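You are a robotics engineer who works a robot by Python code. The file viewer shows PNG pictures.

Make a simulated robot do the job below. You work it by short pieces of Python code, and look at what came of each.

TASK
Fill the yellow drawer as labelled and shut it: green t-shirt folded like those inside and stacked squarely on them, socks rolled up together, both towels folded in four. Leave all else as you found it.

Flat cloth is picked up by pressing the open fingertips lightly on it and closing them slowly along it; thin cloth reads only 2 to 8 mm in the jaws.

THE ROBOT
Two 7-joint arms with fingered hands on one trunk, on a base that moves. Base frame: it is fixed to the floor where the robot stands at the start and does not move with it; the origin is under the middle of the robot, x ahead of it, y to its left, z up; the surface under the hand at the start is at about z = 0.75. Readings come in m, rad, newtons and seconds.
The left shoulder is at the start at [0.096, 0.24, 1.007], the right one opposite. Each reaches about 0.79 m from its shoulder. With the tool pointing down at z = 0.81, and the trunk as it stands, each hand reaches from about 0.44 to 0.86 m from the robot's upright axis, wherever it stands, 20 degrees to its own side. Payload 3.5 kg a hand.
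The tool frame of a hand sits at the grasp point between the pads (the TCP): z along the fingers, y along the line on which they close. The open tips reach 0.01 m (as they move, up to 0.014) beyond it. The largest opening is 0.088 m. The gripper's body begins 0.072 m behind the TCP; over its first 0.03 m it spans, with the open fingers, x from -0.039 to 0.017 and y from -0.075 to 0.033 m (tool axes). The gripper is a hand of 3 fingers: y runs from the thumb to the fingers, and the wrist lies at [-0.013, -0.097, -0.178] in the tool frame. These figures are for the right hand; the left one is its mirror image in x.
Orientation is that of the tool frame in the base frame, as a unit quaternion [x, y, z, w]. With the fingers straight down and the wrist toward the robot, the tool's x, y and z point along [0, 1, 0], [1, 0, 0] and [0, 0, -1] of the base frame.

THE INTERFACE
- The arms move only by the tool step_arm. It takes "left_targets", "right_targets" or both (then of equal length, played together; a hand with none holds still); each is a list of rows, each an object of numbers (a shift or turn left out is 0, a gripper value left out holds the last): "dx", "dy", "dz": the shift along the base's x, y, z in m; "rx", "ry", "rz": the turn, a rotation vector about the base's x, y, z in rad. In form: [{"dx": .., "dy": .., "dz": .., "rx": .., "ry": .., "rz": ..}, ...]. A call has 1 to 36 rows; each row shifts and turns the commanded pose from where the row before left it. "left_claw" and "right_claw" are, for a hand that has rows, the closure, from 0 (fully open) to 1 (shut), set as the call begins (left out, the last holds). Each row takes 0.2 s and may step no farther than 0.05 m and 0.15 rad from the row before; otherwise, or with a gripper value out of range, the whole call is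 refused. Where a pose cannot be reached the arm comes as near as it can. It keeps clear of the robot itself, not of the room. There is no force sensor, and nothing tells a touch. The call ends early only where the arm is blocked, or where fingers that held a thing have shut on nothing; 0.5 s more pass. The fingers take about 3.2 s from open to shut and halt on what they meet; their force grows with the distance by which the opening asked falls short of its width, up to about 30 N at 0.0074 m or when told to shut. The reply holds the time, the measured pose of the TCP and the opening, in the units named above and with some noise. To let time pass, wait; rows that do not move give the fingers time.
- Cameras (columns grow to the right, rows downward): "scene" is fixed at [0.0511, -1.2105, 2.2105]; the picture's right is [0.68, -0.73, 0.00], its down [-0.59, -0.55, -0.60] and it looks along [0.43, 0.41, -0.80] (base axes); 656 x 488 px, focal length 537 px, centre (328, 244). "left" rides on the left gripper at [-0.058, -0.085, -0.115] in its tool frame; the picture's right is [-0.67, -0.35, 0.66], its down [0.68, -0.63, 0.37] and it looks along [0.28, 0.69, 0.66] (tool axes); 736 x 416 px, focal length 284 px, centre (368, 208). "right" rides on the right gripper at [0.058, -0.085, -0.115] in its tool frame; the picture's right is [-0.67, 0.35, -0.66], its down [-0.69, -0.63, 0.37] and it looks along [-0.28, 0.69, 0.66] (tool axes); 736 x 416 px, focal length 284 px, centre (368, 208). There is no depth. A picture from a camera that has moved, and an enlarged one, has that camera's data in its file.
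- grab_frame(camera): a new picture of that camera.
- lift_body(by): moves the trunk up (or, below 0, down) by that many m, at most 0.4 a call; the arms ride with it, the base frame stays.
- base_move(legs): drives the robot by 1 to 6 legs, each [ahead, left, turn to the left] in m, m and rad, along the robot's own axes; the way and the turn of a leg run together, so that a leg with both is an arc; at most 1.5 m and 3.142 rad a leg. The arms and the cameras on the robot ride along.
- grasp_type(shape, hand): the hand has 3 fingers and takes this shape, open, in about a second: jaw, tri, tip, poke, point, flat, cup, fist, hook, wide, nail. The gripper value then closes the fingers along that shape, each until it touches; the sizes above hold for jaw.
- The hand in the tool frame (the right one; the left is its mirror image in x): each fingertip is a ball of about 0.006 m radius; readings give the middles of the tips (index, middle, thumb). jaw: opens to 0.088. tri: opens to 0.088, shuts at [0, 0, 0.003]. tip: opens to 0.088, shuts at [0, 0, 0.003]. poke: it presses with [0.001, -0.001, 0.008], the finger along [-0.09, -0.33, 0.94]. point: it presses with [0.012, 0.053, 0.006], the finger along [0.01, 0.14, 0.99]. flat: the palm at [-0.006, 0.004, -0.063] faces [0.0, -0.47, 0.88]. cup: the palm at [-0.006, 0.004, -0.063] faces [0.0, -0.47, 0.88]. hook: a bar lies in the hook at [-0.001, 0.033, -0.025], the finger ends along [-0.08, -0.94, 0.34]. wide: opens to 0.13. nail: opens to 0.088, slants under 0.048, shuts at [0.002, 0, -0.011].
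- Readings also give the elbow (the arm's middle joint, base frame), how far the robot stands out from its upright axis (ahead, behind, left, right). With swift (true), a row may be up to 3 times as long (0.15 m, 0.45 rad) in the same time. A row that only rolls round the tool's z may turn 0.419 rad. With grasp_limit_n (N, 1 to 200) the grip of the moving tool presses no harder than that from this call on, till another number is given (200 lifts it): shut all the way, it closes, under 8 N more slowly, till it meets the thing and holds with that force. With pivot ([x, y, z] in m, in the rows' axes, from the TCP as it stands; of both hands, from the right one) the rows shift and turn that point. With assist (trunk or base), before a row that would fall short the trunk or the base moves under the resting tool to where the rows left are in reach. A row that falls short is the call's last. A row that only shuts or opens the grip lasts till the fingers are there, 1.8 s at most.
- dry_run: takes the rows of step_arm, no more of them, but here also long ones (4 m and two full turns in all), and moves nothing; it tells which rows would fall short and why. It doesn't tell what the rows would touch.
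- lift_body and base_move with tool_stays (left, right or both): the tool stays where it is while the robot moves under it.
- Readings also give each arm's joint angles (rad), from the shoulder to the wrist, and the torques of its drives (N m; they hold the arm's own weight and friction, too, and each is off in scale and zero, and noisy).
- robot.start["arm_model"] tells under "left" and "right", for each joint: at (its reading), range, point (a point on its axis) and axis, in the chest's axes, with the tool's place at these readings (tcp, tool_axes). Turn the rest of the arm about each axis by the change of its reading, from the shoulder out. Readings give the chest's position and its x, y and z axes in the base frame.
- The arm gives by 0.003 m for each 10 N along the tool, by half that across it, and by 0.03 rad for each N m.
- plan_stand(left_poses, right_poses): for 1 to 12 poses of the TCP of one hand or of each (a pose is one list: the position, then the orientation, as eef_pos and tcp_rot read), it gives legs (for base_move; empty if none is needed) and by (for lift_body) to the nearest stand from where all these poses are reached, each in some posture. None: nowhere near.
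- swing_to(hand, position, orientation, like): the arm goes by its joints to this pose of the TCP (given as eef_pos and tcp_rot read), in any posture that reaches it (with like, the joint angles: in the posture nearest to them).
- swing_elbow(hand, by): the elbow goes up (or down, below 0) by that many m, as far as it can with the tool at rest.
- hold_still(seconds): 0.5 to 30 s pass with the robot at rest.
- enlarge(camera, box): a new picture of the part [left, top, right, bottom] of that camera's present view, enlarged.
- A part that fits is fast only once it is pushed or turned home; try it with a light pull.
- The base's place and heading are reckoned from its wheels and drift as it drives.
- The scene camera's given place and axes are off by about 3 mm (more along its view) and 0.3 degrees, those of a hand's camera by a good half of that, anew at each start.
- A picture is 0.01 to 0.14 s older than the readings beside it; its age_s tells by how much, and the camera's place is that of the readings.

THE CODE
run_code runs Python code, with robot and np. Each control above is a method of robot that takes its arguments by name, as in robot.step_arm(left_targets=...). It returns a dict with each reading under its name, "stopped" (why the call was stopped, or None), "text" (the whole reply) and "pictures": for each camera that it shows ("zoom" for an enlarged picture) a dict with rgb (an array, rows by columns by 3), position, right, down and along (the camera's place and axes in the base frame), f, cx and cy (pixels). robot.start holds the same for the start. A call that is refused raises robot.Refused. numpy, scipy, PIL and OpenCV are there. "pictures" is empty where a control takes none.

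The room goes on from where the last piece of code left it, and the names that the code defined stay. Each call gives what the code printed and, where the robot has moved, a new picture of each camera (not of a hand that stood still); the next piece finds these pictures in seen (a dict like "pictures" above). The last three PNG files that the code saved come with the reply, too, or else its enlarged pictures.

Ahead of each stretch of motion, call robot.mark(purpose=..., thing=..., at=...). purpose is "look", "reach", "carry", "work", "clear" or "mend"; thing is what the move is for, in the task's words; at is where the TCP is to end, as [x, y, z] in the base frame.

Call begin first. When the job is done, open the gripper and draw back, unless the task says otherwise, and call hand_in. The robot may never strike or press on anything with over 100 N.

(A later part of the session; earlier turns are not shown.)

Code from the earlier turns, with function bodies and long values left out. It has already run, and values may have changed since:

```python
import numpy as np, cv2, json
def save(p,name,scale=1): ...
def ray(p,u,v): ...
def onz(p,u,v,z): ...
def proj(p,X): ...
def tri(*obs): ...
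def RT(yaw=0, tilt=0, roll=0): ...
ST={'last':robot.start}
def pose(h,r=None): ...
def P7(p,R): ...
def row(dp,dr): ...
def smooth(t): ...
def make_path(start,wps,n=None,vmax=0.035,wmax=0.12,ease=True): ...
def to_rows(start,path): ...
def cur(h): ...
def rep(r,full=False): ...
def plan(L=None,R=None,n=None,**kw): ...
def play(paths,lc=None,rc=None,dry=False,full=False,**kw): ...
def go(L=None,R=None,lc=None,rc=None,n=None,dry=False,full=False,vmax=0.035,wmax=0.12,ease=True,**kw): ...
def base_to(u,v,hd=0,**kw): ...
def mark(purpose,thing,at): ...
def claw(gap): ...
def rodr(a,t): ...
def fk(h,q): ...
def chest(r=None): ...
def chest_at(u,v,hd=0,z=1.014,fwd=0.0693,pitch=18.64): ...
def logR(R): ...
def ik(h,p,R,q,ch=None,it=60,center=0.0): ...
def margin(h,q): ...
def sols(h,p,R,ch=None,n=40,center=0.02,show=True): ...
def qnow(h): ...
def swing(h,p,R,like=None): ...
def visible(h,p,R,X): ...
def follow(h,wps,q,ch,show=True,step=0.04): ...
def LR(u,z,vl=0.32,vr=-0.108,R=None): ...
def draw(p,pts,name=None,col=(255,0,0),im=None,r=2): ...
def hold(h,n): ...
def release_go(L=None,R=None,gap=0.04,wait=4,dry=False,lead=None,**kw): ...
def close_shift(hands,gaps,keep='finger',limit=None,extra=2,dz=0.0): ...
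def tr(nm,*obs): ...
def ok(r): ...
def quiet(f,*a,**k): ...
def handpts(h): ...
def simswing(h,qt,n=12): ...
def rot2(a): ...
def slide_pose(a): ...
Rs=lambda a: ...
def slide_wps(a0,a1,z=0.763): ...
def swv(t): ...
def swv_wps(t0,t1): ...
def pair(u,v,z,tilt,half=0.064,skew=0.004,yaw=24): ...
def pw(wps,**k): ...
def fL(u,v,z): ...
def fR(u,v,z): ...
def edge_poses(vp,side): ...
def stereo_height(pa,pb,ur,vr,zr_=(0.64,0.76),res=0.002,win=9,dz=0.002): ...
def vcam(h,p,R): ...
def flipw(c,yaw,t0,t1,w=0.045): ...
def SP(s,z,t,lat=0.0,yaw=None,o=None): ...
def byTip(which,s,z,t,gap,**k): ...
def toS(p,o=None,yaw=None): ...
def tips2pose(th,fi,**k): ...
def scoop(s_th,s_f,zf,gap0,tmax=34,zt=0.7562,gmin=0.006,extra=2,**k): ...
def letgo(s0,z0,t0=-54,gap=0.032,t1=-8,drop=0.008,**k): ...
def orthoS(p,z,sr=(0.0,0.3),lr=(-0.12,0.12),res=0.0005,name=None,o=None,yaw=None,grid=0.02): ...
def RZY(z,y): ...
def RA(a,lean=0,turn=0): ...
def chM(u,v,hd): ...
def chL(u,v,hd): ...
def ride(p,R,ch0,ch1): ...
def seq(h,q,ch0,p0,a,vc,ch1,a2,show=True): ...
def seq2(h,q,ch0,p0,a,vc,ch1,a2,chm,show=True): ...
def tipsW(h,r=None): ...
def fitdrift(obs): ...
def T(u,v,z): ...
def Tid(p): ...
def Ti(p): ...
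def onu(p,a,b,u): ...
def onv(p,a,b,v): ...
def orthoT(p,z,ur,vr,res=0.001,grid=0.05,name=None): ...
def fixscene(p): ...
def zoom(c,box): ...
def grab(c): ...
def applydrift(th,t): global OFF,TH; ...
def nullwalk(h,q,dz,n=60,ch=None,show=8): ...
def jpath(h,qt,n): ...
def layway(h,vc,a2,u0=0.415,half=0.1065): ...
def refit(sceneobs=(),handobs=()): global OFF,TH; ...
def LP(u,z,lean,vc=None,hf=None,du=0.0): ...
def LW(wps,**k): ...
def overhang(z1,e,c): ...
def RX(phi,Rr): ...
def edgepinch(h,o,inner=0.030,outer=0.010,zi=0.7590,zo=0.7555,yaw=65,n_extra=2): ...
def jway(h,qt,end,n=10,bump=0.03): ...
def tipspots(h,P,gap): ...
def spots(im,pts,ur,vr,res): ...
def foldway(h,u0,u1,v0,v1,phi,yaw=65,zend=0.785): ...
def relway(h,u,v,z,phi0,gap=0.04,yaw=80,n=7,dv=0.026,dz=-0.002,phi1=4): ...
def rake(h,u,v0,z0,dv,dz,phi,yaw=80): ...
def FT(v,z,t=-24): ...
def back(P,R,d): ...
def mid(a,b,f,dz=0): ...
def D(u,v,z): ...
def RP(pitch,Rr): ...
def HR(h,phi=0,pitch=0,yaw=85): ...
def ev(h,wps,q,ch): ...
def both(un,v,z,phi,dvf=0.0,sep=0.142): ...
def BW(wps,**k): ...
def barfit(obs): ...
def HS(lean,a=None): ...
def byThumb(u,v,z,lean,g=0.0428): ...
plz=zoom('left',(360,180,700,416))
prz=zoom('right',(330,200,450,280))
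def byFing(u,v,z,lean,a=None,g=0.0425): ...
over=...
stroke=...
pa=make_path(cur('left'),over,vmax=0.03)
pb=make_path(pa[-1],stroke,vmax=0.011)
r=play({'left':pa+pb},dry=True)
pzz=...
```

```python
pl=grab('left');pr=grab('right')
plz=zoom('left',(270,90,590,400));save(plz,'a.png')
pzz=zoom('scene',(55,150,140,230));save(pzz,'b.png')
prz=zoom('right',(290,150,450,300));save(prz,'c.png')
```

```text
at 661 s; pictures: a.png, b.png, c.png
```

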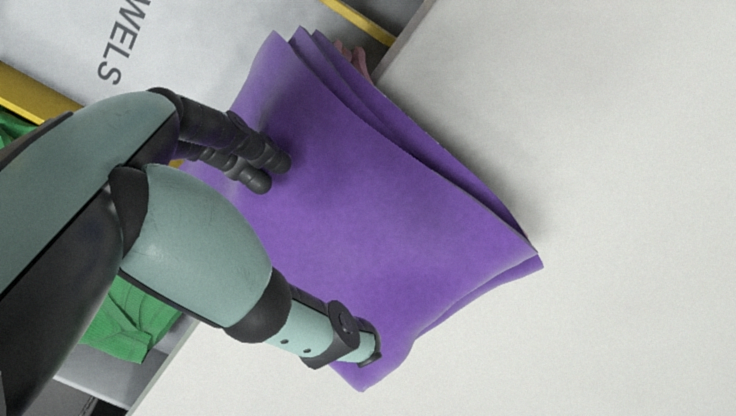

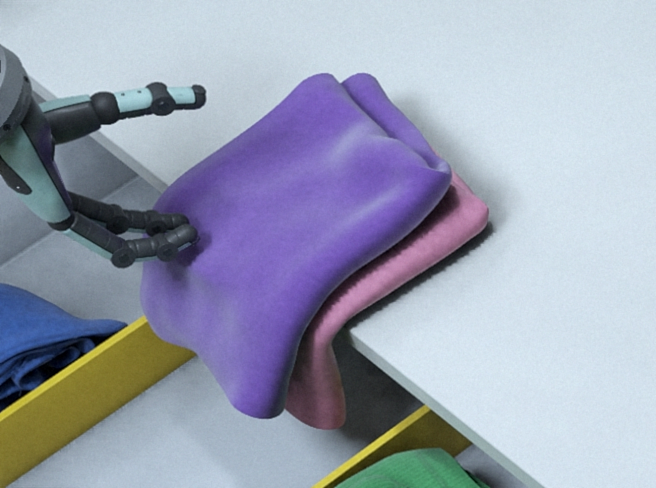

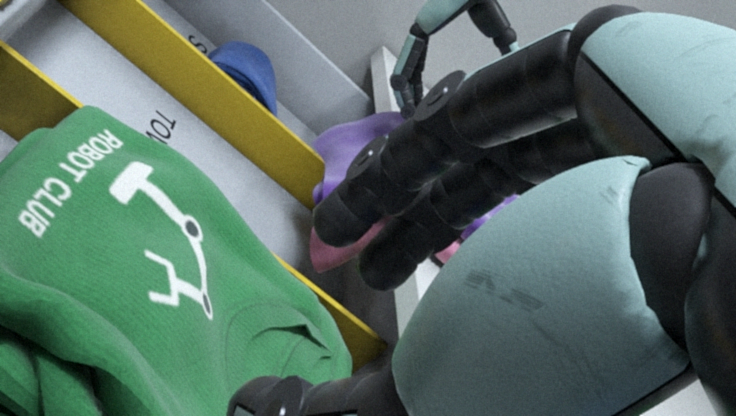

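```python
tr('pu top far-left',(plz,538,252),(pzz,322,73))
tr('pu bot far-left',(plz,543,267),(pzz,362,73))
tr('pu far-right',(plz,362,391),(pzz,451,172))
for xy in[(141,290),(143,310),(150,335),(165,345)]: tr('pu top near-left %s'%(xy,),(plz,275,31),(pzz,*xy))
tr('pink near-right',(prz,316,270),(pzz,335,428))
tr('pu near-right',(prz,313,200),(pzz,262,418))
print('pink far-right',np.round(Ti(onz(pzz,489,212,0.763)),3),'pink at edge',np.round(Ti(onz(pzz,333,335,0.757)),3))
for z in(0.72,0.74,0.76):print(z,[np.round(Ti(onz(plz,*xy,z)),3).tolist() for xy in[(275,31),(300,26),(318,30),(340,40),(362,48),(235,105)]])
```

```text
pu top far-left [0.5226 0.3545 0.8038] [0.0002, 0.0002]
pu bot far-left [0.5417 0.3463 0.7942] [0.0, 0.0]
pu far-right [0.5194 0.2225 0.8075] [0.0015, 0.0015]
pu top near-left (141, 290) [0.3661 0.3611 0.7348] [0.0033, 0.0033]
pu top near-left (143, 310) [0.3634 0.3594 0.722 ] [0.0008, 0.0008]
pu top near-left (150, 335) [0.361  0.3568 0.7045] [0.0012, 0.0012]
pu top near-left (165, 345) [0.3628 0.3545 0.6938] [0.0009, 0.0009]
pink near-right [0.396  0.2347 0.6783] [0.0009, 0.0009]
pu near-right [0.3595 0.2422 0.7152] [0.0036, 0.0036]
pink far-right [0.532 0.225 0.763] pink at edge [0.416 0.221 0.757]
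0.72 [[0.363, 0.359, 0.72], [0.374, 0.37, 0.72], [0.384, 0.373, 0.72], [0.398, 0.376, 0.72], [0.412, 0.379, 0.72], [0.364, 0.305, 0.72]]
0.74 [[0.363, 0.363, 0.74], [0.373, 0.372, 0.74], [0.383, 0.376, 0.74], [0.396, 0.378, 0.74], [0.408, 0.381, 0.74], [0.364, 0.313, 0.74]]
0.76 [[0.364, 0.366, 0.76], [0.373, 0.375, 0.76], [0.381, 0.378, 0.76], [0.393, 0.38, 0.76], [0.405, 0.382, 0.76], [0.365, 0.321, 0.76]]
at 661 s; pictures: none, as the robot has not moved
```

```python
app=[byFing(0.40,0.312,0.812,124,80),byFing(0.432,0.298,0.812,130,82),byFing(0.438,0.296,0.795,130,82),byFing(0.439,0.296,0.7795,130,82)]
push=[byFing(0.484,0.294,0.7795,130,82)]
pa=make_path(cur('left'),app,vmax=0.012);pb=make_path(pa[-1],push,vmax=0.007)
r=play({'left':pa+pb},dry=True)
if ok(r):
    mark('mend','towels',push[-1][0])
    play({'left':pa+pb},full=True)
    print(ST['last']['left_fingertips'],np.round(Ti(tipsW('left')),4))
    pzz=zoom('scene',(55,145,145,230));save(pzz,'b.png')
    prz=zoom('right',(290,150,450,300));save(prz,'c.png')
```

```text
dry 17 rows: every row is in reach
left fingertips at the last pose, as now bent (base frame): [[0.467, 0.322, 0.779], [0.466, 0.309, 0.781], [0.521, 0.321, 0.846]]
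t=664.6 stopped=None
  L uvz=[0.5086, 0.2963, 0.8159] gap=0.0731 elbow=[0.15, 0.33, 0.98] err=[-0.7, 0.2, 2.1] 0.4deg
    q=[1.538, 0.747, -0.663, 0.689, 1.707, -1.796, -2.501] tau=[14.13, 5.71, 2.88, 2.61, -0.24, 0.2, 0.01]
  R uvz=[0.2275, -0.1289, 0.8704] gap=0.0333 elbow=[0.04, -0.45, 1.15] err=[-0.2, 0.7, 0.4] 0.3deg
    q=[2.264, 1.365, -2.239, 1.972, 0.065, 0.679, 1.091] tau=[11.02, 0.77, 5.32, -0.45, 0.25, 0.29, 0.0]
  base uv=[-0.266, -0.002] hd=-0.8 chest=[-0.196, -0.003, 1.02] trunk=[-0.109, 0.345]
  >> left joints allow a turn about the tool's z of: [5.934, -2.618]
[[-0.0052, 0.0422, 0.0033], [0.0089, 0.0426, 0.0029], [0.0, -0.0429, 0.003]] [[0.4843 0.3009 0.7811]
 [0.4822 0.287  0.7824]
 [0.5386 0.2961 0.8467]]
at 665 s; pictures: scene, left, b.png, c.png
```

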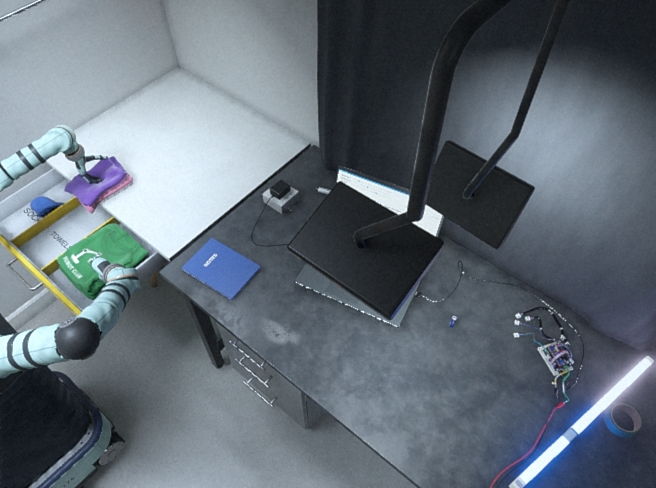

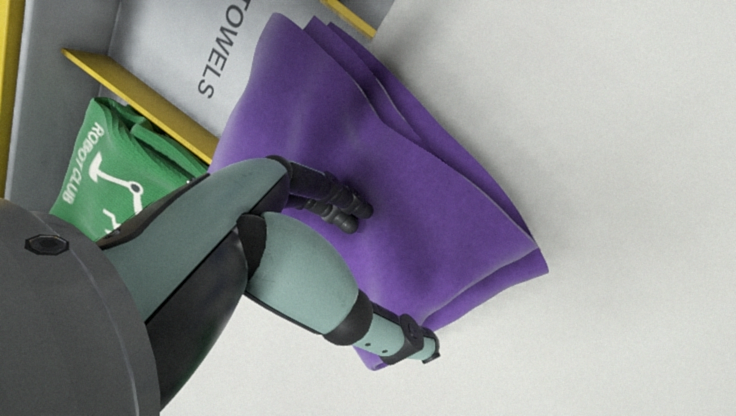

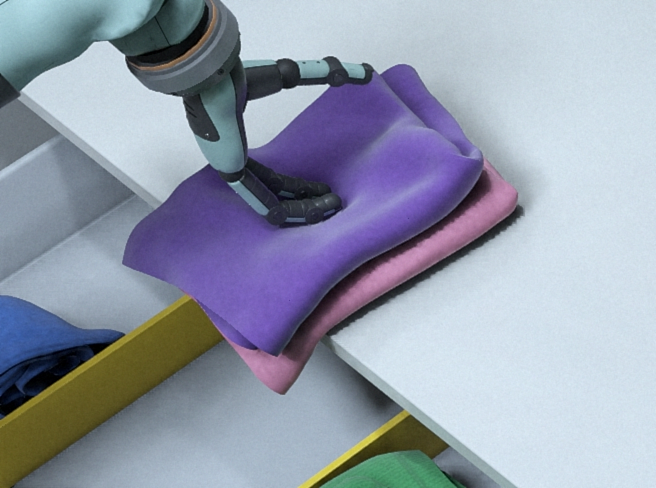

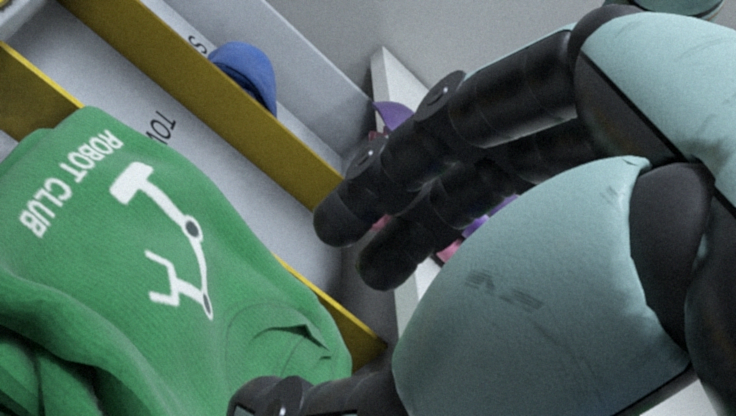

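```python
g2=0.049
wp=[byFing(0.483,0.294,0.80,130,82),byFing(0.46,0.294,0.825,128,81),byFing(0.36,0.294,0.822,120,78),byFing(0.318,0.294,0.77,114,76,g2),byFing(0.318,0.292,0.718,112,75,g2)]
r=go(L=wp,dry=True,vmax=0.028)
if ok(r):
    mark('reach','towels',T(0.405,0.292,0.76))
    go(L=wp,lc=0,vmax=0.028,full=True)
    pl=grab('left')
    plz=zoom('left',(330,150,660,416));save(plz,'a.png')
    pzz=zoom('scene',(55,150,140,230));save(pzz,'b.png')
    print(ST['last']['left_fingertips'],np.round(Ti(tipsW('left')),4))
```

```text
dry 12 rows: every row is in reach
left fingertips at the last pose, as now bent (base frame): [[0.304, 0.31, 0.724], [0.302, 0.297, 0.726], [0.335, 0.308, 0.804]]
t=667.7 stopped=None
  L uvz=[0.3335, 0.295, 0.7655] gap=0.0835 elbow=[-0.03, 0.49, 0.9] err=[-0.6, 0.5, 1.1] 0.2deg
    q=[0.654, 1.19, -0.368, 1.972, 1.424, -1.353, -2.232] tau=[8.44, 7.96, 5.64, 1.87, -0.11, 0.04, 0.02]
  R uvz=[0.2275, -0.128, 0.8706] gap=0.0333 elbow=[0.04, -0.45, 1.15] err=[-0.1, 1.6, 0.6] 0.3deg
    q=[2.262, 1.363, -2.239, 1.97, 0.065, 0.681, 1.091] tau=[10.29, -0.03, 5.19, -0.91, 0.29, 0.22, -0.03]
  base uv=[-0.266, -0.002] hd=-0.8 chest=[-0.196, -0.002, 1.02] trunk=[-0.109, 0.345]
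  >> left joints allow a turn about the tool's z of: [3.491, -4.538]
[[-0.0048, 0.0499, 0.002], [0.0105, 0.0509, 0.0029], [-0.0003, -0.0495, 0.0011]] [[0.3178 0.299  0.718 ]
 [0.3146 0.2839 0.7183]
 [0.353  0.2951 0.811 ]]
at 668 s; pictures: scene, left, a.png, b.png
```

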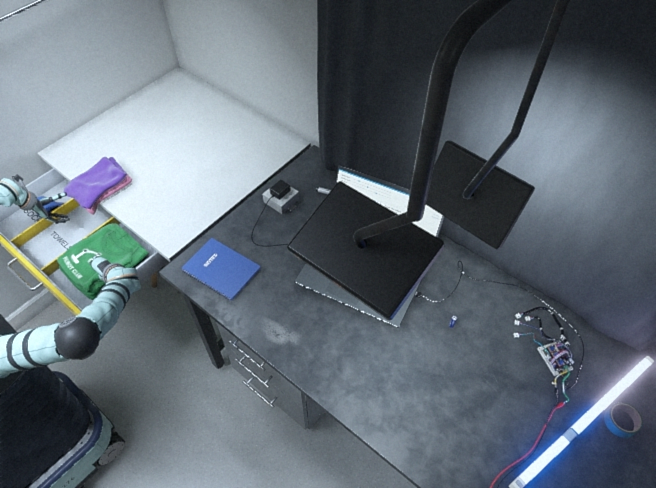

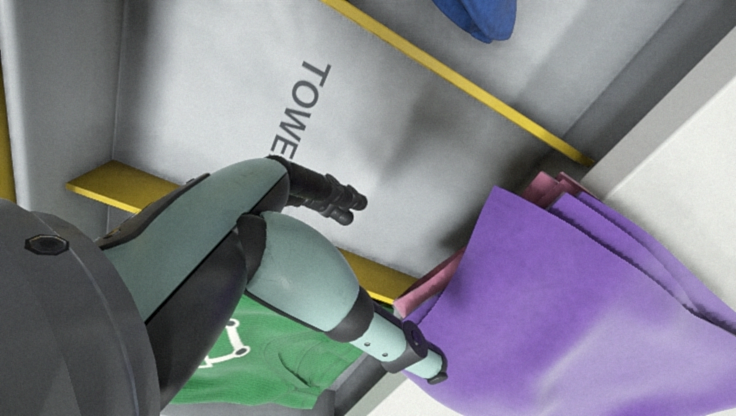

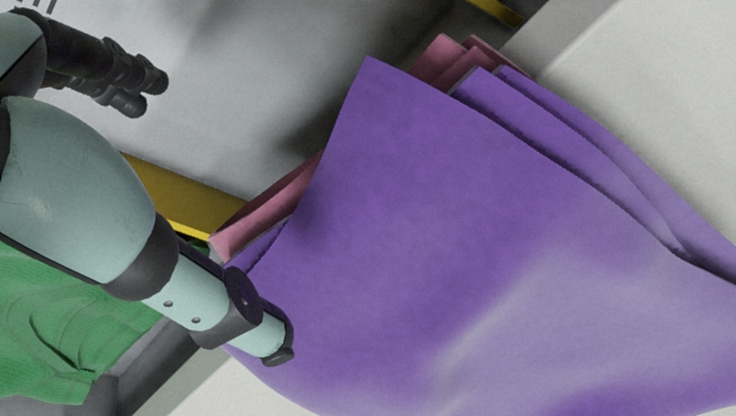

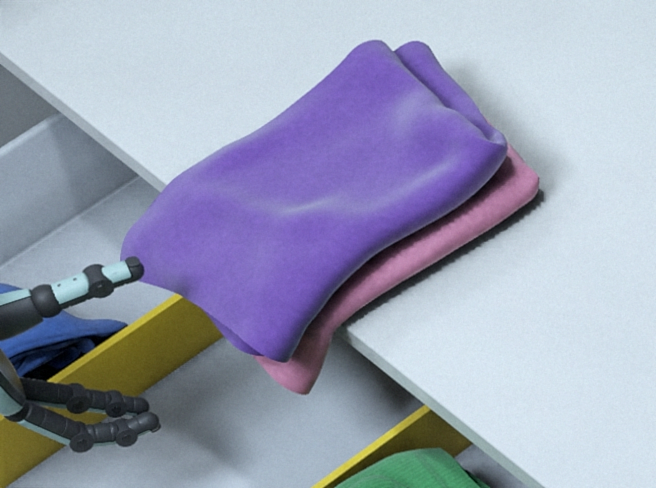

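```python
tr('pink near-right',(plz,210,240),(pzz,308,394))
tr('pu near-right',(plz,222,270),(pzz,285,362))
for xy in[(121,262),(122,270),(128,278)]: tr('pu top near-left',(plz,366,57),(pzz,*xy))
def epi(pa_,xy,pb_,poly):
    o,d=ray(pa_,*xy);best=None
    for i in range(len(poly)-1):
        for f in np.linspace(0,1,21):
            q=np.array(poly[i])*(1-f)+np.array(poly[i+1])*f;X,e=tri((pa_,*xy),(pb_,*q))
            if best is None or e[0]<best[1]: best=(np.round(Ti(X),4),e[0],np.round(q))
    return best
edge=[(124,272),(150,282),(182,292),(215,318),(250,345),(285,362)]
for xy in[(340,115),(322,160),(290,215),(262,255)]: print(xy,epi(plz,xy,pzz,edge))
for z in(0.72,0.735,0.75):print(z,[np.round(Ti(onz(plz,*xy,z)),3).tolist() for xy in[(442,35),(470,36),(320,152),(265,192),(478,68),(503,66)]])
tr('pu top far-left',(pl,736,335),(pzz,375,42))
print('far',np.round(Ti(onz(pzz,375,42,0.80)),3),np.round(Ti(onz(pzz,418,42,0.79)),3),np.round(Ti(onz(pzz,507,143,0.80)),3),np.round(Ti(onz(pzz,540,182,0.765)),3))
```

```text
pink near-right [0.3881 0.2272 0.7224] [0.0007, 0.0007]
pu near-right [0.3875 0.2349 0.7461] [0.0009, 0.0009]
pu top near-left [0.3639 0.357  0.7615] [0.0038, 0.0038]
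pu top near-left [0.3635 0.356  0.7585] [0.0017, 0.0017]
pu top near-left [0.365  0.3547 0.7534] [0.0, 0.0]
(340, 115) (array([0.3833, 0.3276, 0.739 ]), 0.0001, array([190., 298.]))
(322, 160) (array([0.379 , 0.3145, 0.7546]), 0.0001, array([187., 296.]))
(290, 215) (array([0.3763, 0.2938, 0.7652]), 0.0, array([197., 304.]))
(262, 255) (array([0.3752, 0.2756, 0.7704]), 0.0, array([210., 314.]))
0.72 [[0.409, 0.37, 0.72], [0.419, 0.375, 0.72], [0.403, 0.3, 0.72], [0.395, 0.267, 0.72], [0.434, 0.366, 0.72], [0.442, 0.372, 0.72]]
0.735 [[0.396, 0.371, 0.735], [0.406, 0.375, 0.735], [0.391, 0.307, 0.735], [0.384, 0.278, 0.735], [0.419, 0.368, 0.735], [0.427, 0.373, 0.735]]
0.75 [[0.384, 0.372, 0.75], [0.392, 0.376, 0.75], [0.379, 0.315, 0.75], [0.373, 0.288, 0.75], [0.404, 0.369, 0.75], [0.411, 0.373, 0.75]]
pu top far-left [0.5596 0.3578 0.7837] [0.0117, 0.0117]
far [0.561 0.356 0.8  ] [0.582 0.347 0.79 ] [0.56  0.225 0.8  ] [0.567 0.219 0.765]
at 668 s; pictures: none, as the robot has not moved
```

```python
g2=0.0504
wp=[byFing(0.365,0.294,0.708,106,75,g2),byFing(0.410,0.295,0.707,102,75,g2)]
P1=wp[-1];print(np.round(Ti(P1[0]),4),np.round(Ti(tipspots('left',P1,0.088)),3))
P2=(T(0.4115,0.296,0.7615),P1[1]);print(np.round(Ti(tipspots('left',P2,0.027)),3))
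r=go(L=wp+[P2],dry=True,vmax=0.018)
if ok(r):
    mark('reach','towels',P1[0])
    go(L=wp,vmax=0.018,full=True)
    pzz=zoom('scene',(55,150,140,230));save(pzz,'b.png')
    print(np.round(Ti(tipsW('left')),4))
```

```text
[0.4181 0.2974 0.7568] [[0.412 0.301 0.707]
 [0.408 0.288 0.708]
 [0.431 0.297 0.806]]
[[0.412 0.3   0.742]
 [0.408 0.287 0.742]
 [0.418 0.295 0.78 ]]
dry 6 rows: every row is in reach
left fingertips at the last pose, as now bent (base frame): [[0.386, 0.317, 0.713], [0.384, 0.302, 0.712], [0.405, 0.314, 0.811]]
t=669.3 stopped=None
  L uvz=[0.4178, 0.2972, 0.7574] gap=0.0835 elbow=[0.01, 0.46, 0.87] err=[-0.2, -0.2, 0.6] 0.3deg
    q=[0.77, 0.997, -0.389, 1.679, 1.225, -1.173, -2.478] tau=[9.95, 7.72, 5.65, 3.37, -0.24, 0.12, -0.02]
  R uvz=[0.2277, -0.1281, 0.8704] gap=0.0333 elbow=[0.04, -0.45, 1.15] err=[0.1, 1.5, 0.4] 0.2deg
    q=[2.265, 1.365, -2.239, 1.972, 0.065, 0.679, 1.093] tau=[10.85, 0.21, 5.34, -0.84, 0.24, 0.28, 0.0]
  base uv=[-0.266, -0.002] hd=-0.8 chest=[-0.196, -0.002, 1.02] trunk=[-0.109, 0.345]
  >> left joints allow a turn about the tool's z of: [3.84, -4.363]
[[0.4105 0.301  0.7079]
 [0.4073 0.286  0.7077]
 [0.4293 0.2975 0.8056]]
at 669 s; pictures: scene, left, b.png
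```

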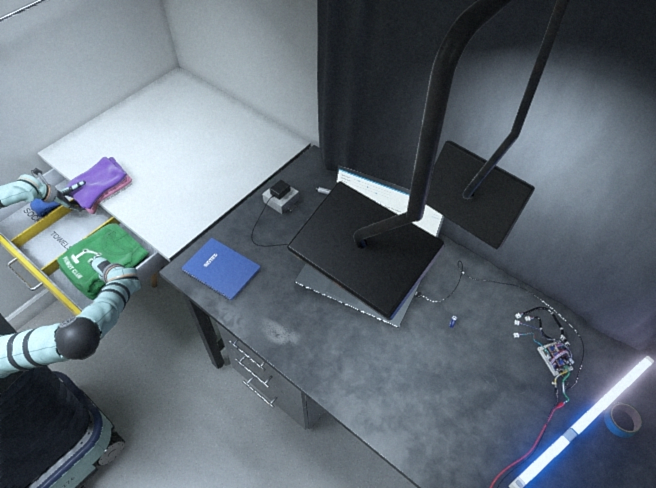

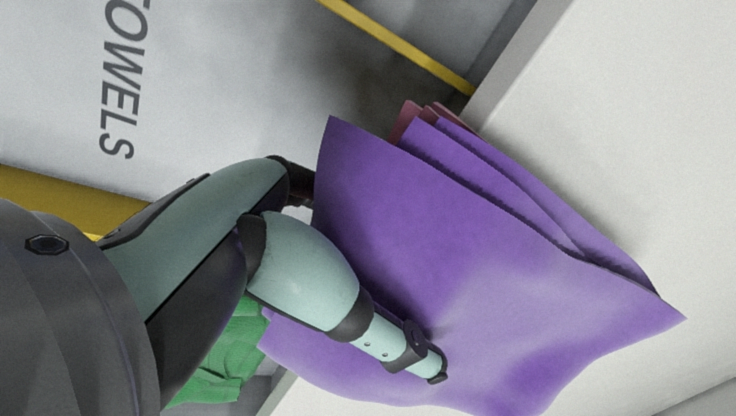

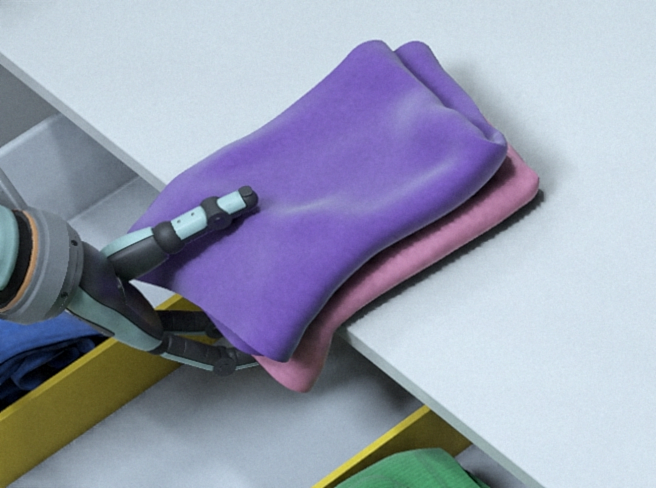

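```python
path=[(P1[0]+(P2[0]-P1[0])*min(1,(i+1)/7),P1[1]) for i in range(13)]
r=play({'left':path},lc=1,grasp_limit_n=15,full=True)
print(r['left_fingertips'],np.round(Ti(tipsW('left')),4))
pzz=zoom('scene',(55,150,140,230));save(pzz,'b.png')
```

```text
t=672.3 stopped=None
  L uvz=[0.4113, 0.2962, 0.7623] gap=0.0138 elbow=[0.0, 0.46, 0.87] err=[-0.2, 0.2, 0.8] 0.3deg
    q=[0.757, 1.014, -0.384, 1.716, 1.229, -1.187, -2.449] tau=[9.75, 8.18, 5.55, 3.14, -0.15, 0.13, -0.01]
  R uvz=[0.2277, -0.1282, 0.8703] gap=0.0333 elbow=[0.04, -0.45, 1.15] err=[0.1, 1.4, 0.3] 0.2deg
    q=[2.264, 1.365, -2.239, 1.97, 0.065, 0.681, 1.093] tau=[11.12, 0.27, 5.35, -0.36, 0.26, 0.28, 0.02]
  base uv=[-0.266, -0.002] hd=-0.8 chest=[-0.196, -0.002, 1.02] trunk=[-0.109, 0.345]
  >> left joints allow a turn about the tool's z of: [3.84, -4.363]
[[-0.0046, 0.0095, 0.0034], [0.0086, 0.01, 0.0033], [0.0002, -0.0255, 0.0027]] [[0.4136 0.2997 0.7521]
 [0.4101 0.287  0.7524]
 [0.4191 0.2954 0.7867]]
at 673 s; pictures: scene, left, b.png
```

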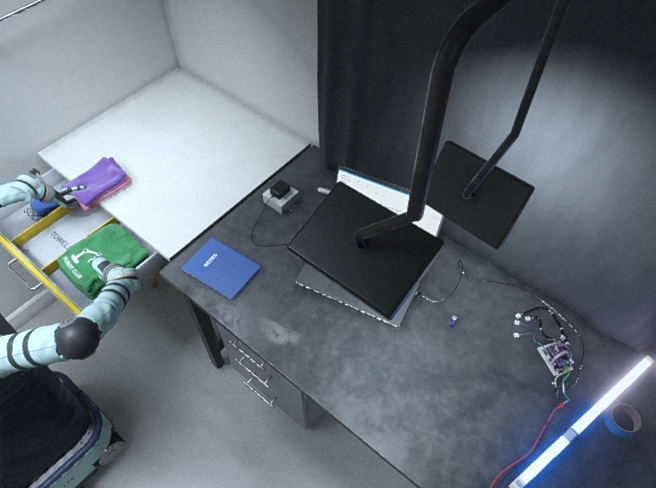

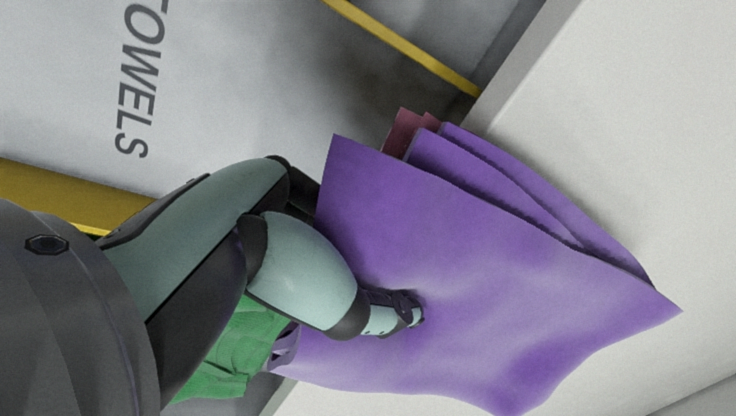

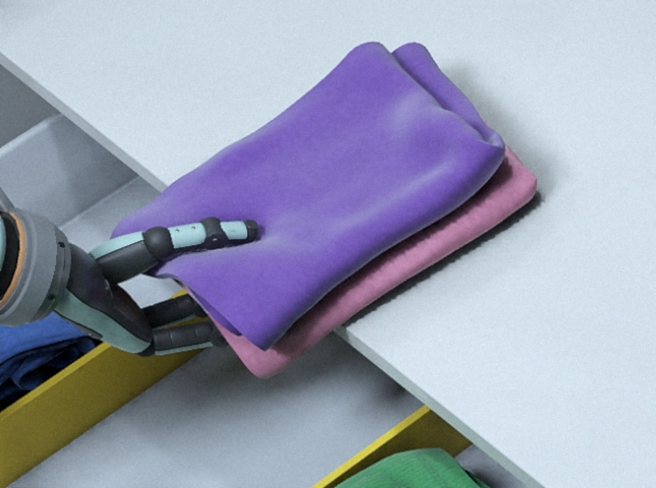

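```python
wp=[(T(0.385,0.295,0.764),HS(102)),(T(0.33,0.293,0.742),HS(103)),(T(0.28,0.292,0.708),HS(107)),(T(0.241,0.292,0.688),HS(115))]
r=go(L=wp,dry=True,vmax=0.014)
if ok(r):
    mark('carry','towels',wp[-1][0])
    go(L=wp,vmax=0.014,full=True)
    pzz=zoom('scene',(10,170,130,280));save(pzz,'a.png')
    prz=zoom('right',(230,110,400,260));save(prz,'c.png')
```

```text
dry 16 rows: every row is in reach
left fingertips at the last pose, as now bent (base frame): [[0.226, 0.303, 0.685], [0.224, 0.288, 0.685], [0.237, 0.299, 0.71]]
t=678.4 stopped=None
  L uvz=[0.24, 0.292, 0.6889] gap=0.0034 elbow=[-0.1, 0.51, 0.88] err=[-1.0, -0.0, 0.9] 0.3deg
    q=[0.3, 1.178, -0.326, 2.171, 1.18, -1.23, -2.18] tau=[4.91, 8.27, 5.2, 2.98, -0.1, 0.11, -0.08]
  R uvz=[0.2276, -0.1281, 0.8704] gap=0.0333 elbow=[0.04, -0.45, 1.14] err=[-0.0, 1.5, 0.4] 0.2deg
    q=[2.264, 1.363, -2.239, 1.969, 0.065, 0.682, 1.093] tau=[10.74, -0.3, 5.1, -0.72, 0.23, 0.25, 0.03]
  base uv=[-0.266, -0.002] hd=-0.8 chest=[-0.196, -0.002, 1.019] trunk=[-0.109, 0.345]
  >> left joints allow a turn about the tool's z of: [3.665, -4.014]
at 679 s; pictures: scene, left, a.png, c.png
```

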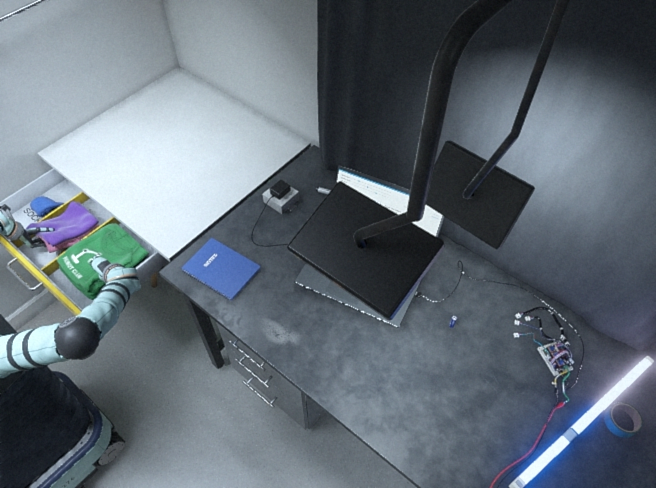

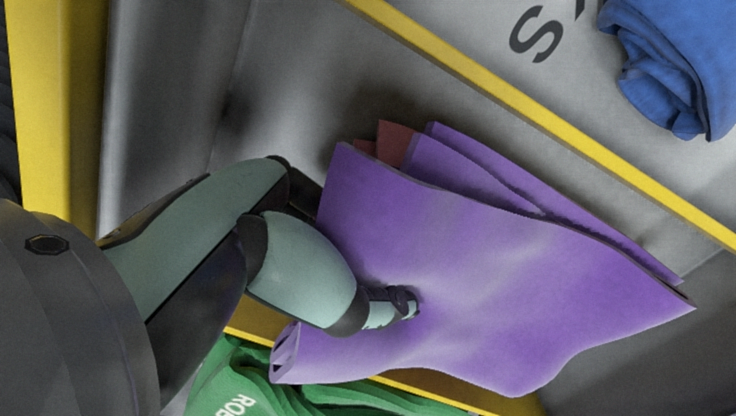

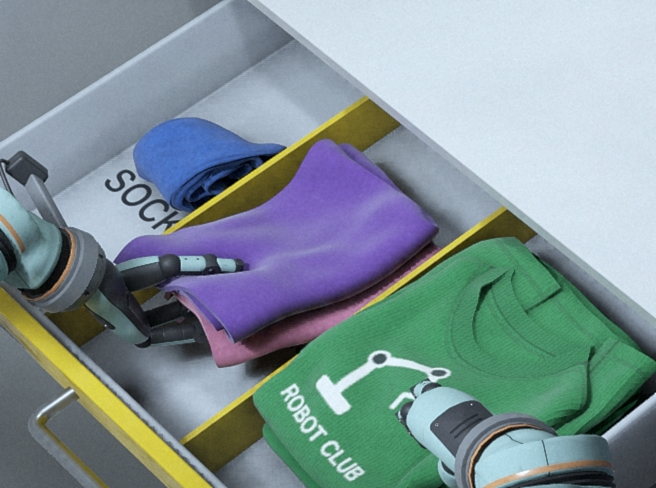

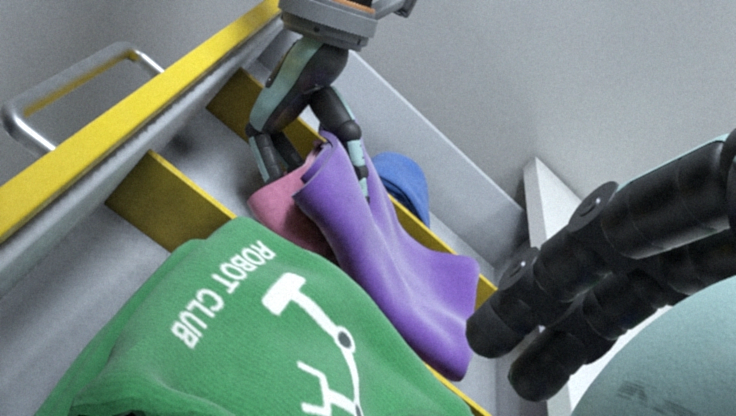

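```python
print(ST['last']['left_fingertips'])
P3=(T(0.262,0.291,0.6675),HS(120))
mark('carry','towels',P3[0])
go(L=[P3],vmax=0.009)
f0=Ti(tipsW('left'))[:2].mean(0);print(f0,ST['last']['left_fingertips'])
y0=np.mean([t[1] for t in ST['last']['left_fingertips'][:2]])
path=[];N=14
for i in range(N):
    g=min(0.0335,y0+0.00275*(i+1))
    s=smooth(np.clip((i-3)/(N-4),0,1))
    path.append(byFing(f0[0]+(0.198-f0[0])*s,f0[1],f0[2]+(0.6535-f0[2])*min(1,(i+1)/5),120+16*s,75,g))
r=play({'left':path},dry=True)
if ok(r):
    mark('clear','towels',path[-1][0])
    play({'left':path},lc=claw(0.055),grasp_limit_n=1,full=True)
    print(np.round(Ti(tipsW('left')),4))
    pzz=zoom('scene',(10,180,120,280));save(pzz,'a.png')
    prz=zoom('right',(230,110,400,260));save(prz,'c.png')
```

```text
[[-0.006, 0.0042, 0.0037], [0.0097, 0.0037, 0.0039], [-0.0008, -0.0234, 0.0026]]
t=679.9 stopped=None
  L uvz=[0.2611, 0.2913, 0.669] gap=0.0034 elbow=[-0.08, 0.5, 0.87] err=[-0.9, 0.3, 1.5] 0.4deg
  R uvz=[0.2276, -0.1281, 0.8705] gap=0.0333 elbow=[0.04, -0.45, 1.14] err=[-0.0, 1.5, 0.5] 0.2deg
  base uv=[-0.266, -0.002] hd=-0.8 chest=[-0.196, -0.002, 1.019] trunk=[-0.109, 0.345]
  >> left joints allow a turn about the tool's z of: [3.665, -4.189]
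[0.26193593 0.28854045 0.66399277] [[-0.006, 0.0042, 0.0037], [0.0097, 0.0037, 0.0039], [-0.0002, -0.0232, 0.0027]]
dry 14 rows: every row is in reach
left fingertips at the last pose, as now bent (base frame): [[0.204, 0.301, 0.672], [0.203, 0.286, 0.675], [0.222, 0.297, 0.693]]
t=683.4 stopped=None
  L uvz=[0.2202, 0.2913, 0.6799] gap=0.0554 elbow=[-0.06, 0.51, 0.91] err=[-0.2, 0.3, 1.4] 0.4deg
    q=[0.536, 1.251, -0.473, 2.061, 1.679, -1.518, -2.098] tau=[5.91, 8.66, 5.45, 2.63, -0.01, 0.0, 0.01]
  R uvz=[0.2276, -0.1281, 0.8706] gap=0.0333 elbow=[0.04, -0.45, 1.15] err=[-0.0, 1.5, 0.6] 0.3deg
    q=[2.258, 1.361, -2.238, 1.969, 0.066, 0.681, 1.089] tau=[10.29, -0.18, 5.6, -0.84, 0.28, 0.27, 0.02]
  base uv=[-0.266, -0.002] hd=-0.8 chest=[-0.197, -0.002, 1.02] trunk=[-0.109, 0.345]
  >> left joints allow a turn about the tool's z of: [3.316, -6.283]
[[0.1995 0.2957 0.6523]
 [0.1955 0.2815 0.6556]
 [0.2456 0.2907 0.702 ]]
at 683 s; pictures: scene, left, a.png, c.png
```

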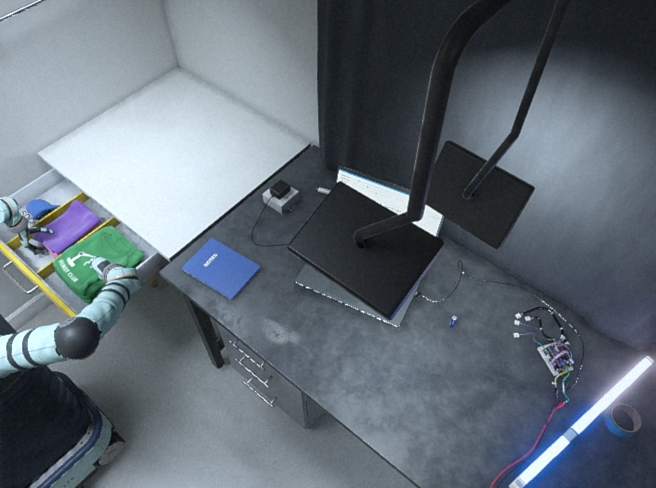

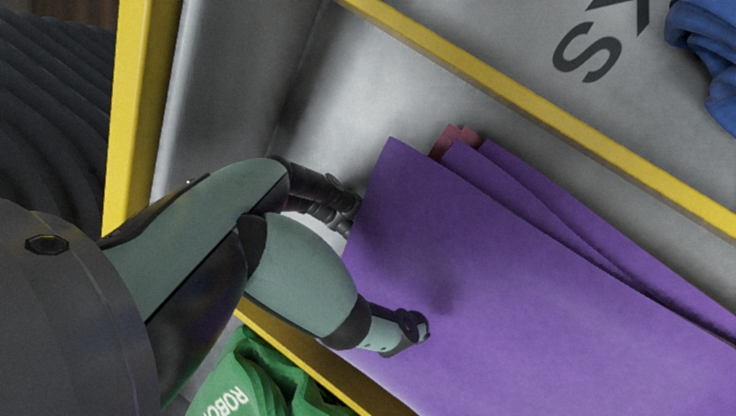

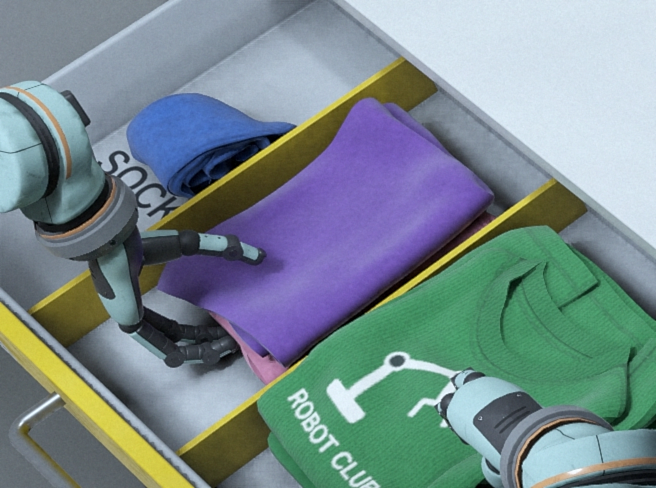

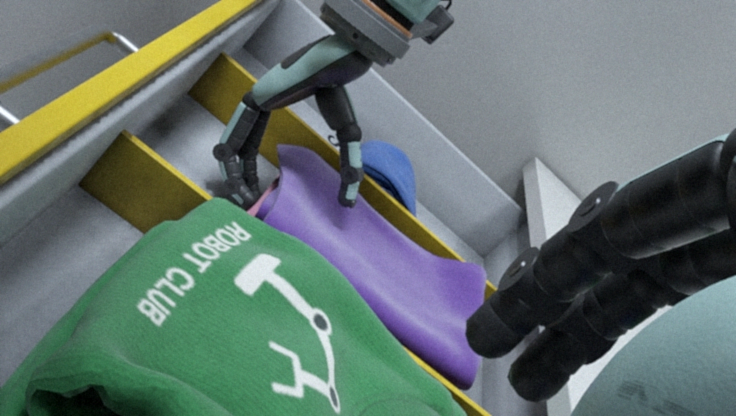

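```python
pl=grab('left')
tr('pu top near-left',(pl,390,137),(pzz,158,288))
tr('pu near-right',(prz,262,220),(pzz,283,365))
edge=[(158,288),(185,297),(210,310),(240,335),(283,365)]
for xy in[(365,195),(352,225),(342,258)]: print(xy,epi(pl,xy,pzz,edge))
print('panel inner at floor',np.round(Ti(onz(pl,268,150,0.642)),3),np.round(Ti(onz(pl,322,10,0.642)),3),'div front top',np.round(Ti(onz(pzz,30,318,0.69)),3),np.round(Ti(onz(prz,125,132,0.69)),3))
print('bar',np.round(Ti(onz(pzz,40,462,0.668)),3))
```

```text
pu top near-left [0.1898 0.3467 0.6759] [0.001, 0.001]
pu near-right [0.2056 0.1961 0.6967] [0.0016, 0.0016]
(365, 195) (array([0.1949, 0.3198, 0.6866]), 0.0001, array([177., 294.]))
(352, 225) (array([0.1977, 0.3049, 0.6911]), 0.0001, array([189., 299.]))
(342, 258) (array([0.2024, 0.2832, 0.6885]), 0.0, array([213., 312.]))
panel inner at floor [0.113 0.284 0.642] [0.113 0.376 0.642] div front top [0.114 0.378 0.69 ] [0.116 0.189 0.69 ]
bar [0.053 0.28  0.668]
at 683 s; pictures: none, as the robot has not moved
```

```python
g3=0.0335
rise=[byFing(0.186,0.289,0.664,140,75,g3),byFing(0.181,0.29,0.69,145,75,g3),byFing(0.178,0.30,0.75,148,75,g3)]
over=[(T(0.15,0.37,0.785),HS(150)),(T(0.075,0.42,0.765),HS(150)),(T(0.058,0.42,0.71),HS(140)),(T(0.066,0.415,0.685),HS(132))]
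push=[(T(0.15,0.415,0.68),HS(124,78)),(T(0.30,0.415,0.675),HS(110,82)),(T(0.43,0.415,0.672),HS(100,85)),(T(0.45,0.415,0.672),HS(100,85))]
o=follow('left',[(tuple(Ti(cur('left')[0])),cur('left')[1])]+[(tuple(Ti(p)),R_) for p,R_ in rise+over+push],qnow('left'),chest())
r=go(L=rise+over+push,dry=True)
if ok(r):
    mark('clear','towels',rise[-1][0])
    go(L=rise,vmax=0.018)
    pzz=zoom('scene',(10,180,160,310));save(pzz,'a.png')
    prz=zoom('right',(230,110,400,260));save(prz,'c.png')
    pl=grab('left')
```

```text
l [0.22 0.29 0.68] e=0.000 m=0.48 [ 0.55  1.24 -0.49  2.04  1.68 -1.52 -2.12] elb [-0.05  0.5   0.91] wr [0.17 0.32 0.87]
l [0.21 0.29 0.69] e=0.000 m=0.47 [ 0.58  1.28 -0.51  2.05  1.79 -1.57 -2.08] elb [-0.05  0.51  0.92] wr [0.17 0.33 0.88]
l [0.21 0.29 0.71] e=0.000 m=0.48 [ 0.68  1.33 -0.54  2.03  1.98 -1.68 -2.03] elb [-0.04  0.51  0.94] wr [0.19 0.33 0.91]
l [0.21 0.3  0.77] e=0.000 m=0.47 [ 0.79  1.45 -0.52  2.04  2.23 -1.78 -1.98] elb [-0.03  0.51  0.98] wr [0.19 0.34 0.97]
l [0.15 0.37 0.78] e=0.000 m=0.42 [ 0.28  1.85 -0.21  2.09  2.37 -1.46 -2.39] elb [-0.1   0.52  1.08] wr [0.15 0.4  0.99]
l [0.08 0.42 0.76] e=0.000 m=0.07 [ 0.61  2.21 -0.96  2.22  2.41 -0.98 -2.93] elb [-0.13  0.49  1.17] wr [0.07 0.45 0.97]
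l [0.06 0.42 0.71] e=0.000 m=0.04 [ 0.72  2.14 -1.31  2.3   1.97 -0.56 -2.96] elb [-0.13  0.51  1.15] wr [0.02 0.45 0.91]
l [0.07 0.42 0.68] e=0.000 m=0.21 [ 0.66  2.07 -1.36  2.3   1.53 -0.31 -2.74] elb [-0.12  0.51  1.13] wr [0.   0.45 0.87]
l [0.15 0.42 0.68] e=0.000 m=0.25 [ 0.72  1.9  -1.25  2.17  1.27 -0.39 -2.39] elb [-0.1   0.53  1.08] wr [0.06 0.44 0.86]
l [0.3  0.42 0.68] e=0.000 m=0.42 [ 0.84  1.56 -1.13  1.81  1.09 -0.5  -2.23] elb [-0.05  0.52  1.  ] wr [0.17 0.43 0.83]
l [0.43 0.42 0.67] e=0.000 m=0.60 [ 1.04  1.23 -1.16  1.32  1.11 -0.43 -2.4 ] elb [0.03 0.47 0.94] wr [0.27 0.42 0.8 ]
l [0.45 0.42 0.67] e=0.000 m=0.48 [ 1.11  1.18 -1.22  1.21  1.24 -0.41 -2.53] elb [0.04 0.46 0.94] wr [0.29 0.42 0.8 ]
dry 26 rows: every row is in reach
left fingertips at the last pose, as now bent (base frame): [[0.423, 0.439, 0.638], [0.422, 0.425, 0.639], [0.433, 0.435, 0.706]]
t=685.3 stopped=None
  L uvz=[0.2049, 0.3025, 0.7703] gap=0.0554 elbow=[-0.03, 0.52, 0.98] err=[-0.2, 0.1, 0.5] 0.3deg
  R uvz=[0.2276, -0.128, 0.8704] gap=0.0333 elbow=[0.04, -0.45, 1.15] err=[-0.0, 1.6, 0.4] 0.2deg
  base uv=[-0.266, -0.002] hd=-0.8 chest=[-0.196, -0.002, 1.02] trunk=[-0.109, 0.345]
  >> left joints allow a turn about the tool's z of: [1.745, -3.84]
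at 685 s; pictures: scene, left, a.png, c.png
```

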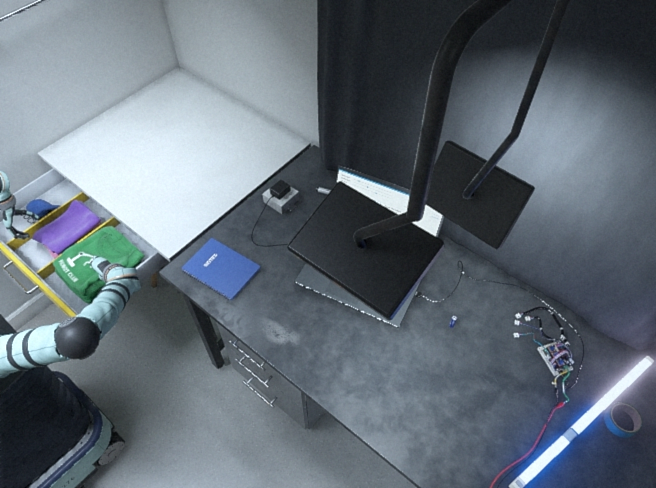

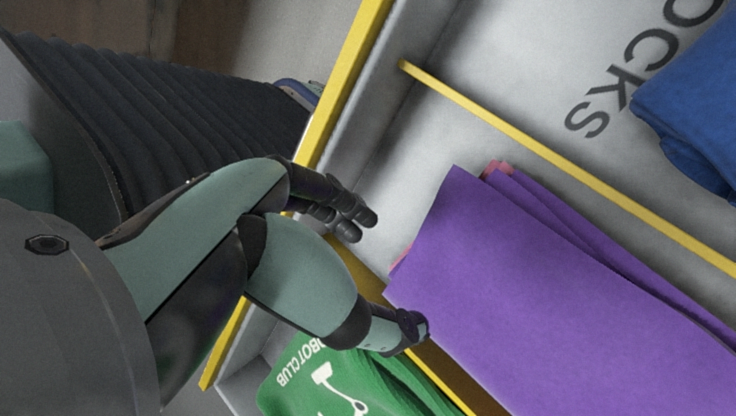

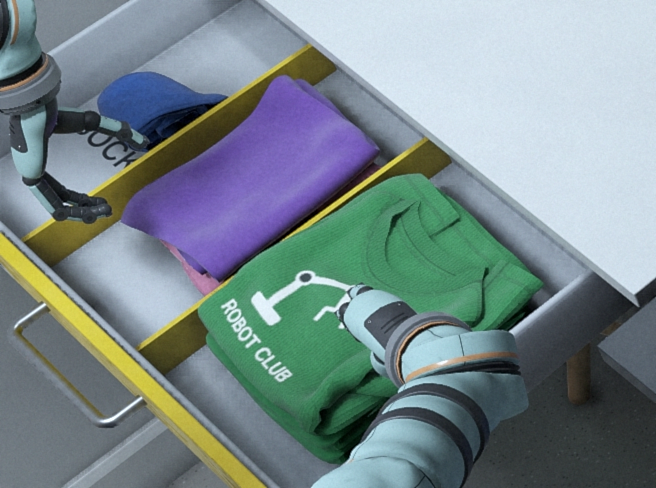

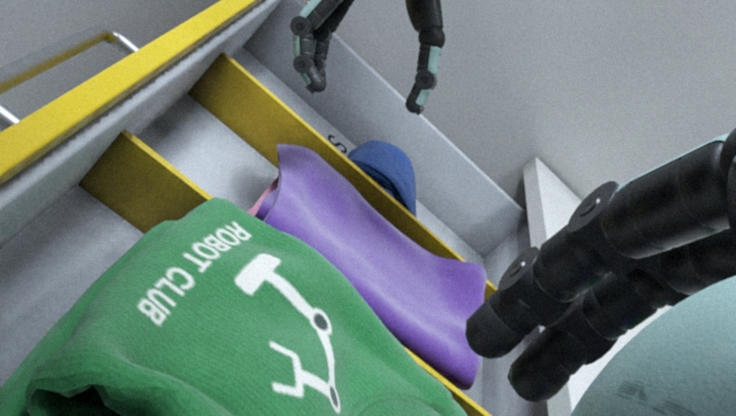

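```python
tr('pu far-left',(prz,483,265),(pzz,282,76))
tr('pu far-right',(prz,470,385),(pzz,379,152))
tr('pu near-left',(prz,278,146),(pzz,121,220),(pl,453,165))
tr('pu near-right',(pl,384,293),(pzz,218,279))
tr('pink near-right',(pl,388,275),(pzz,207,294))
tr('shirt near-left',(prz,215,199),(pzz,232,270))
tr('logo dot',(prz,321,321),(pzz,305,277))
print('right div top',np.round(Ti(onz(pl,420,368,0.69)),3),np.round(Ti(onz(pl,460,405,0.69)),3),np.round(Ti(onz(pzz,300,230,0.69)),3),'left div top',np.round(Ti(onz(pl,600,187,0.69)),3))
a=orthoT(pl,0.683,(0.10,0.42),(0.14,0.46),res=0.0005,name='a.png')
plz=zoom('left',(370,130,736,416));save(plz,'b.png')
pz5=zoom('scene',(25,190,115,270));save(pz5,'c.png')
```

```text
pu far-left [0.3849 0.3579 0.7065] [0.0044, 0.0044]
pu far-right [0.399  0.229  0.6781] [0.0014, 0.0014]
pu near-left [0.1898 0.3471 0.675 ] [0.0017, 0.0022, 0.0009]
pu near-right [0.2105 0.2151 0.6781] [0.0008, 0.0008]
pink near-right [0.1988 0.2224 0.6622] [0.0018, 0.0018]
shirt near-left [0.1981 0.1836 0.7021] [0.0238, 0.0238]
logo dot [0.2593 0.1309 0.7054] [0.0007, 0.0007]
right div top [0.275 0.193 0.69 ] [0.315 0.196 0.69 ] [0.292 0.194 0.69 ] left div top [0.267 0.388 0.69 ]
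at 685 s; pictures: a.png, b.png, c.png
```

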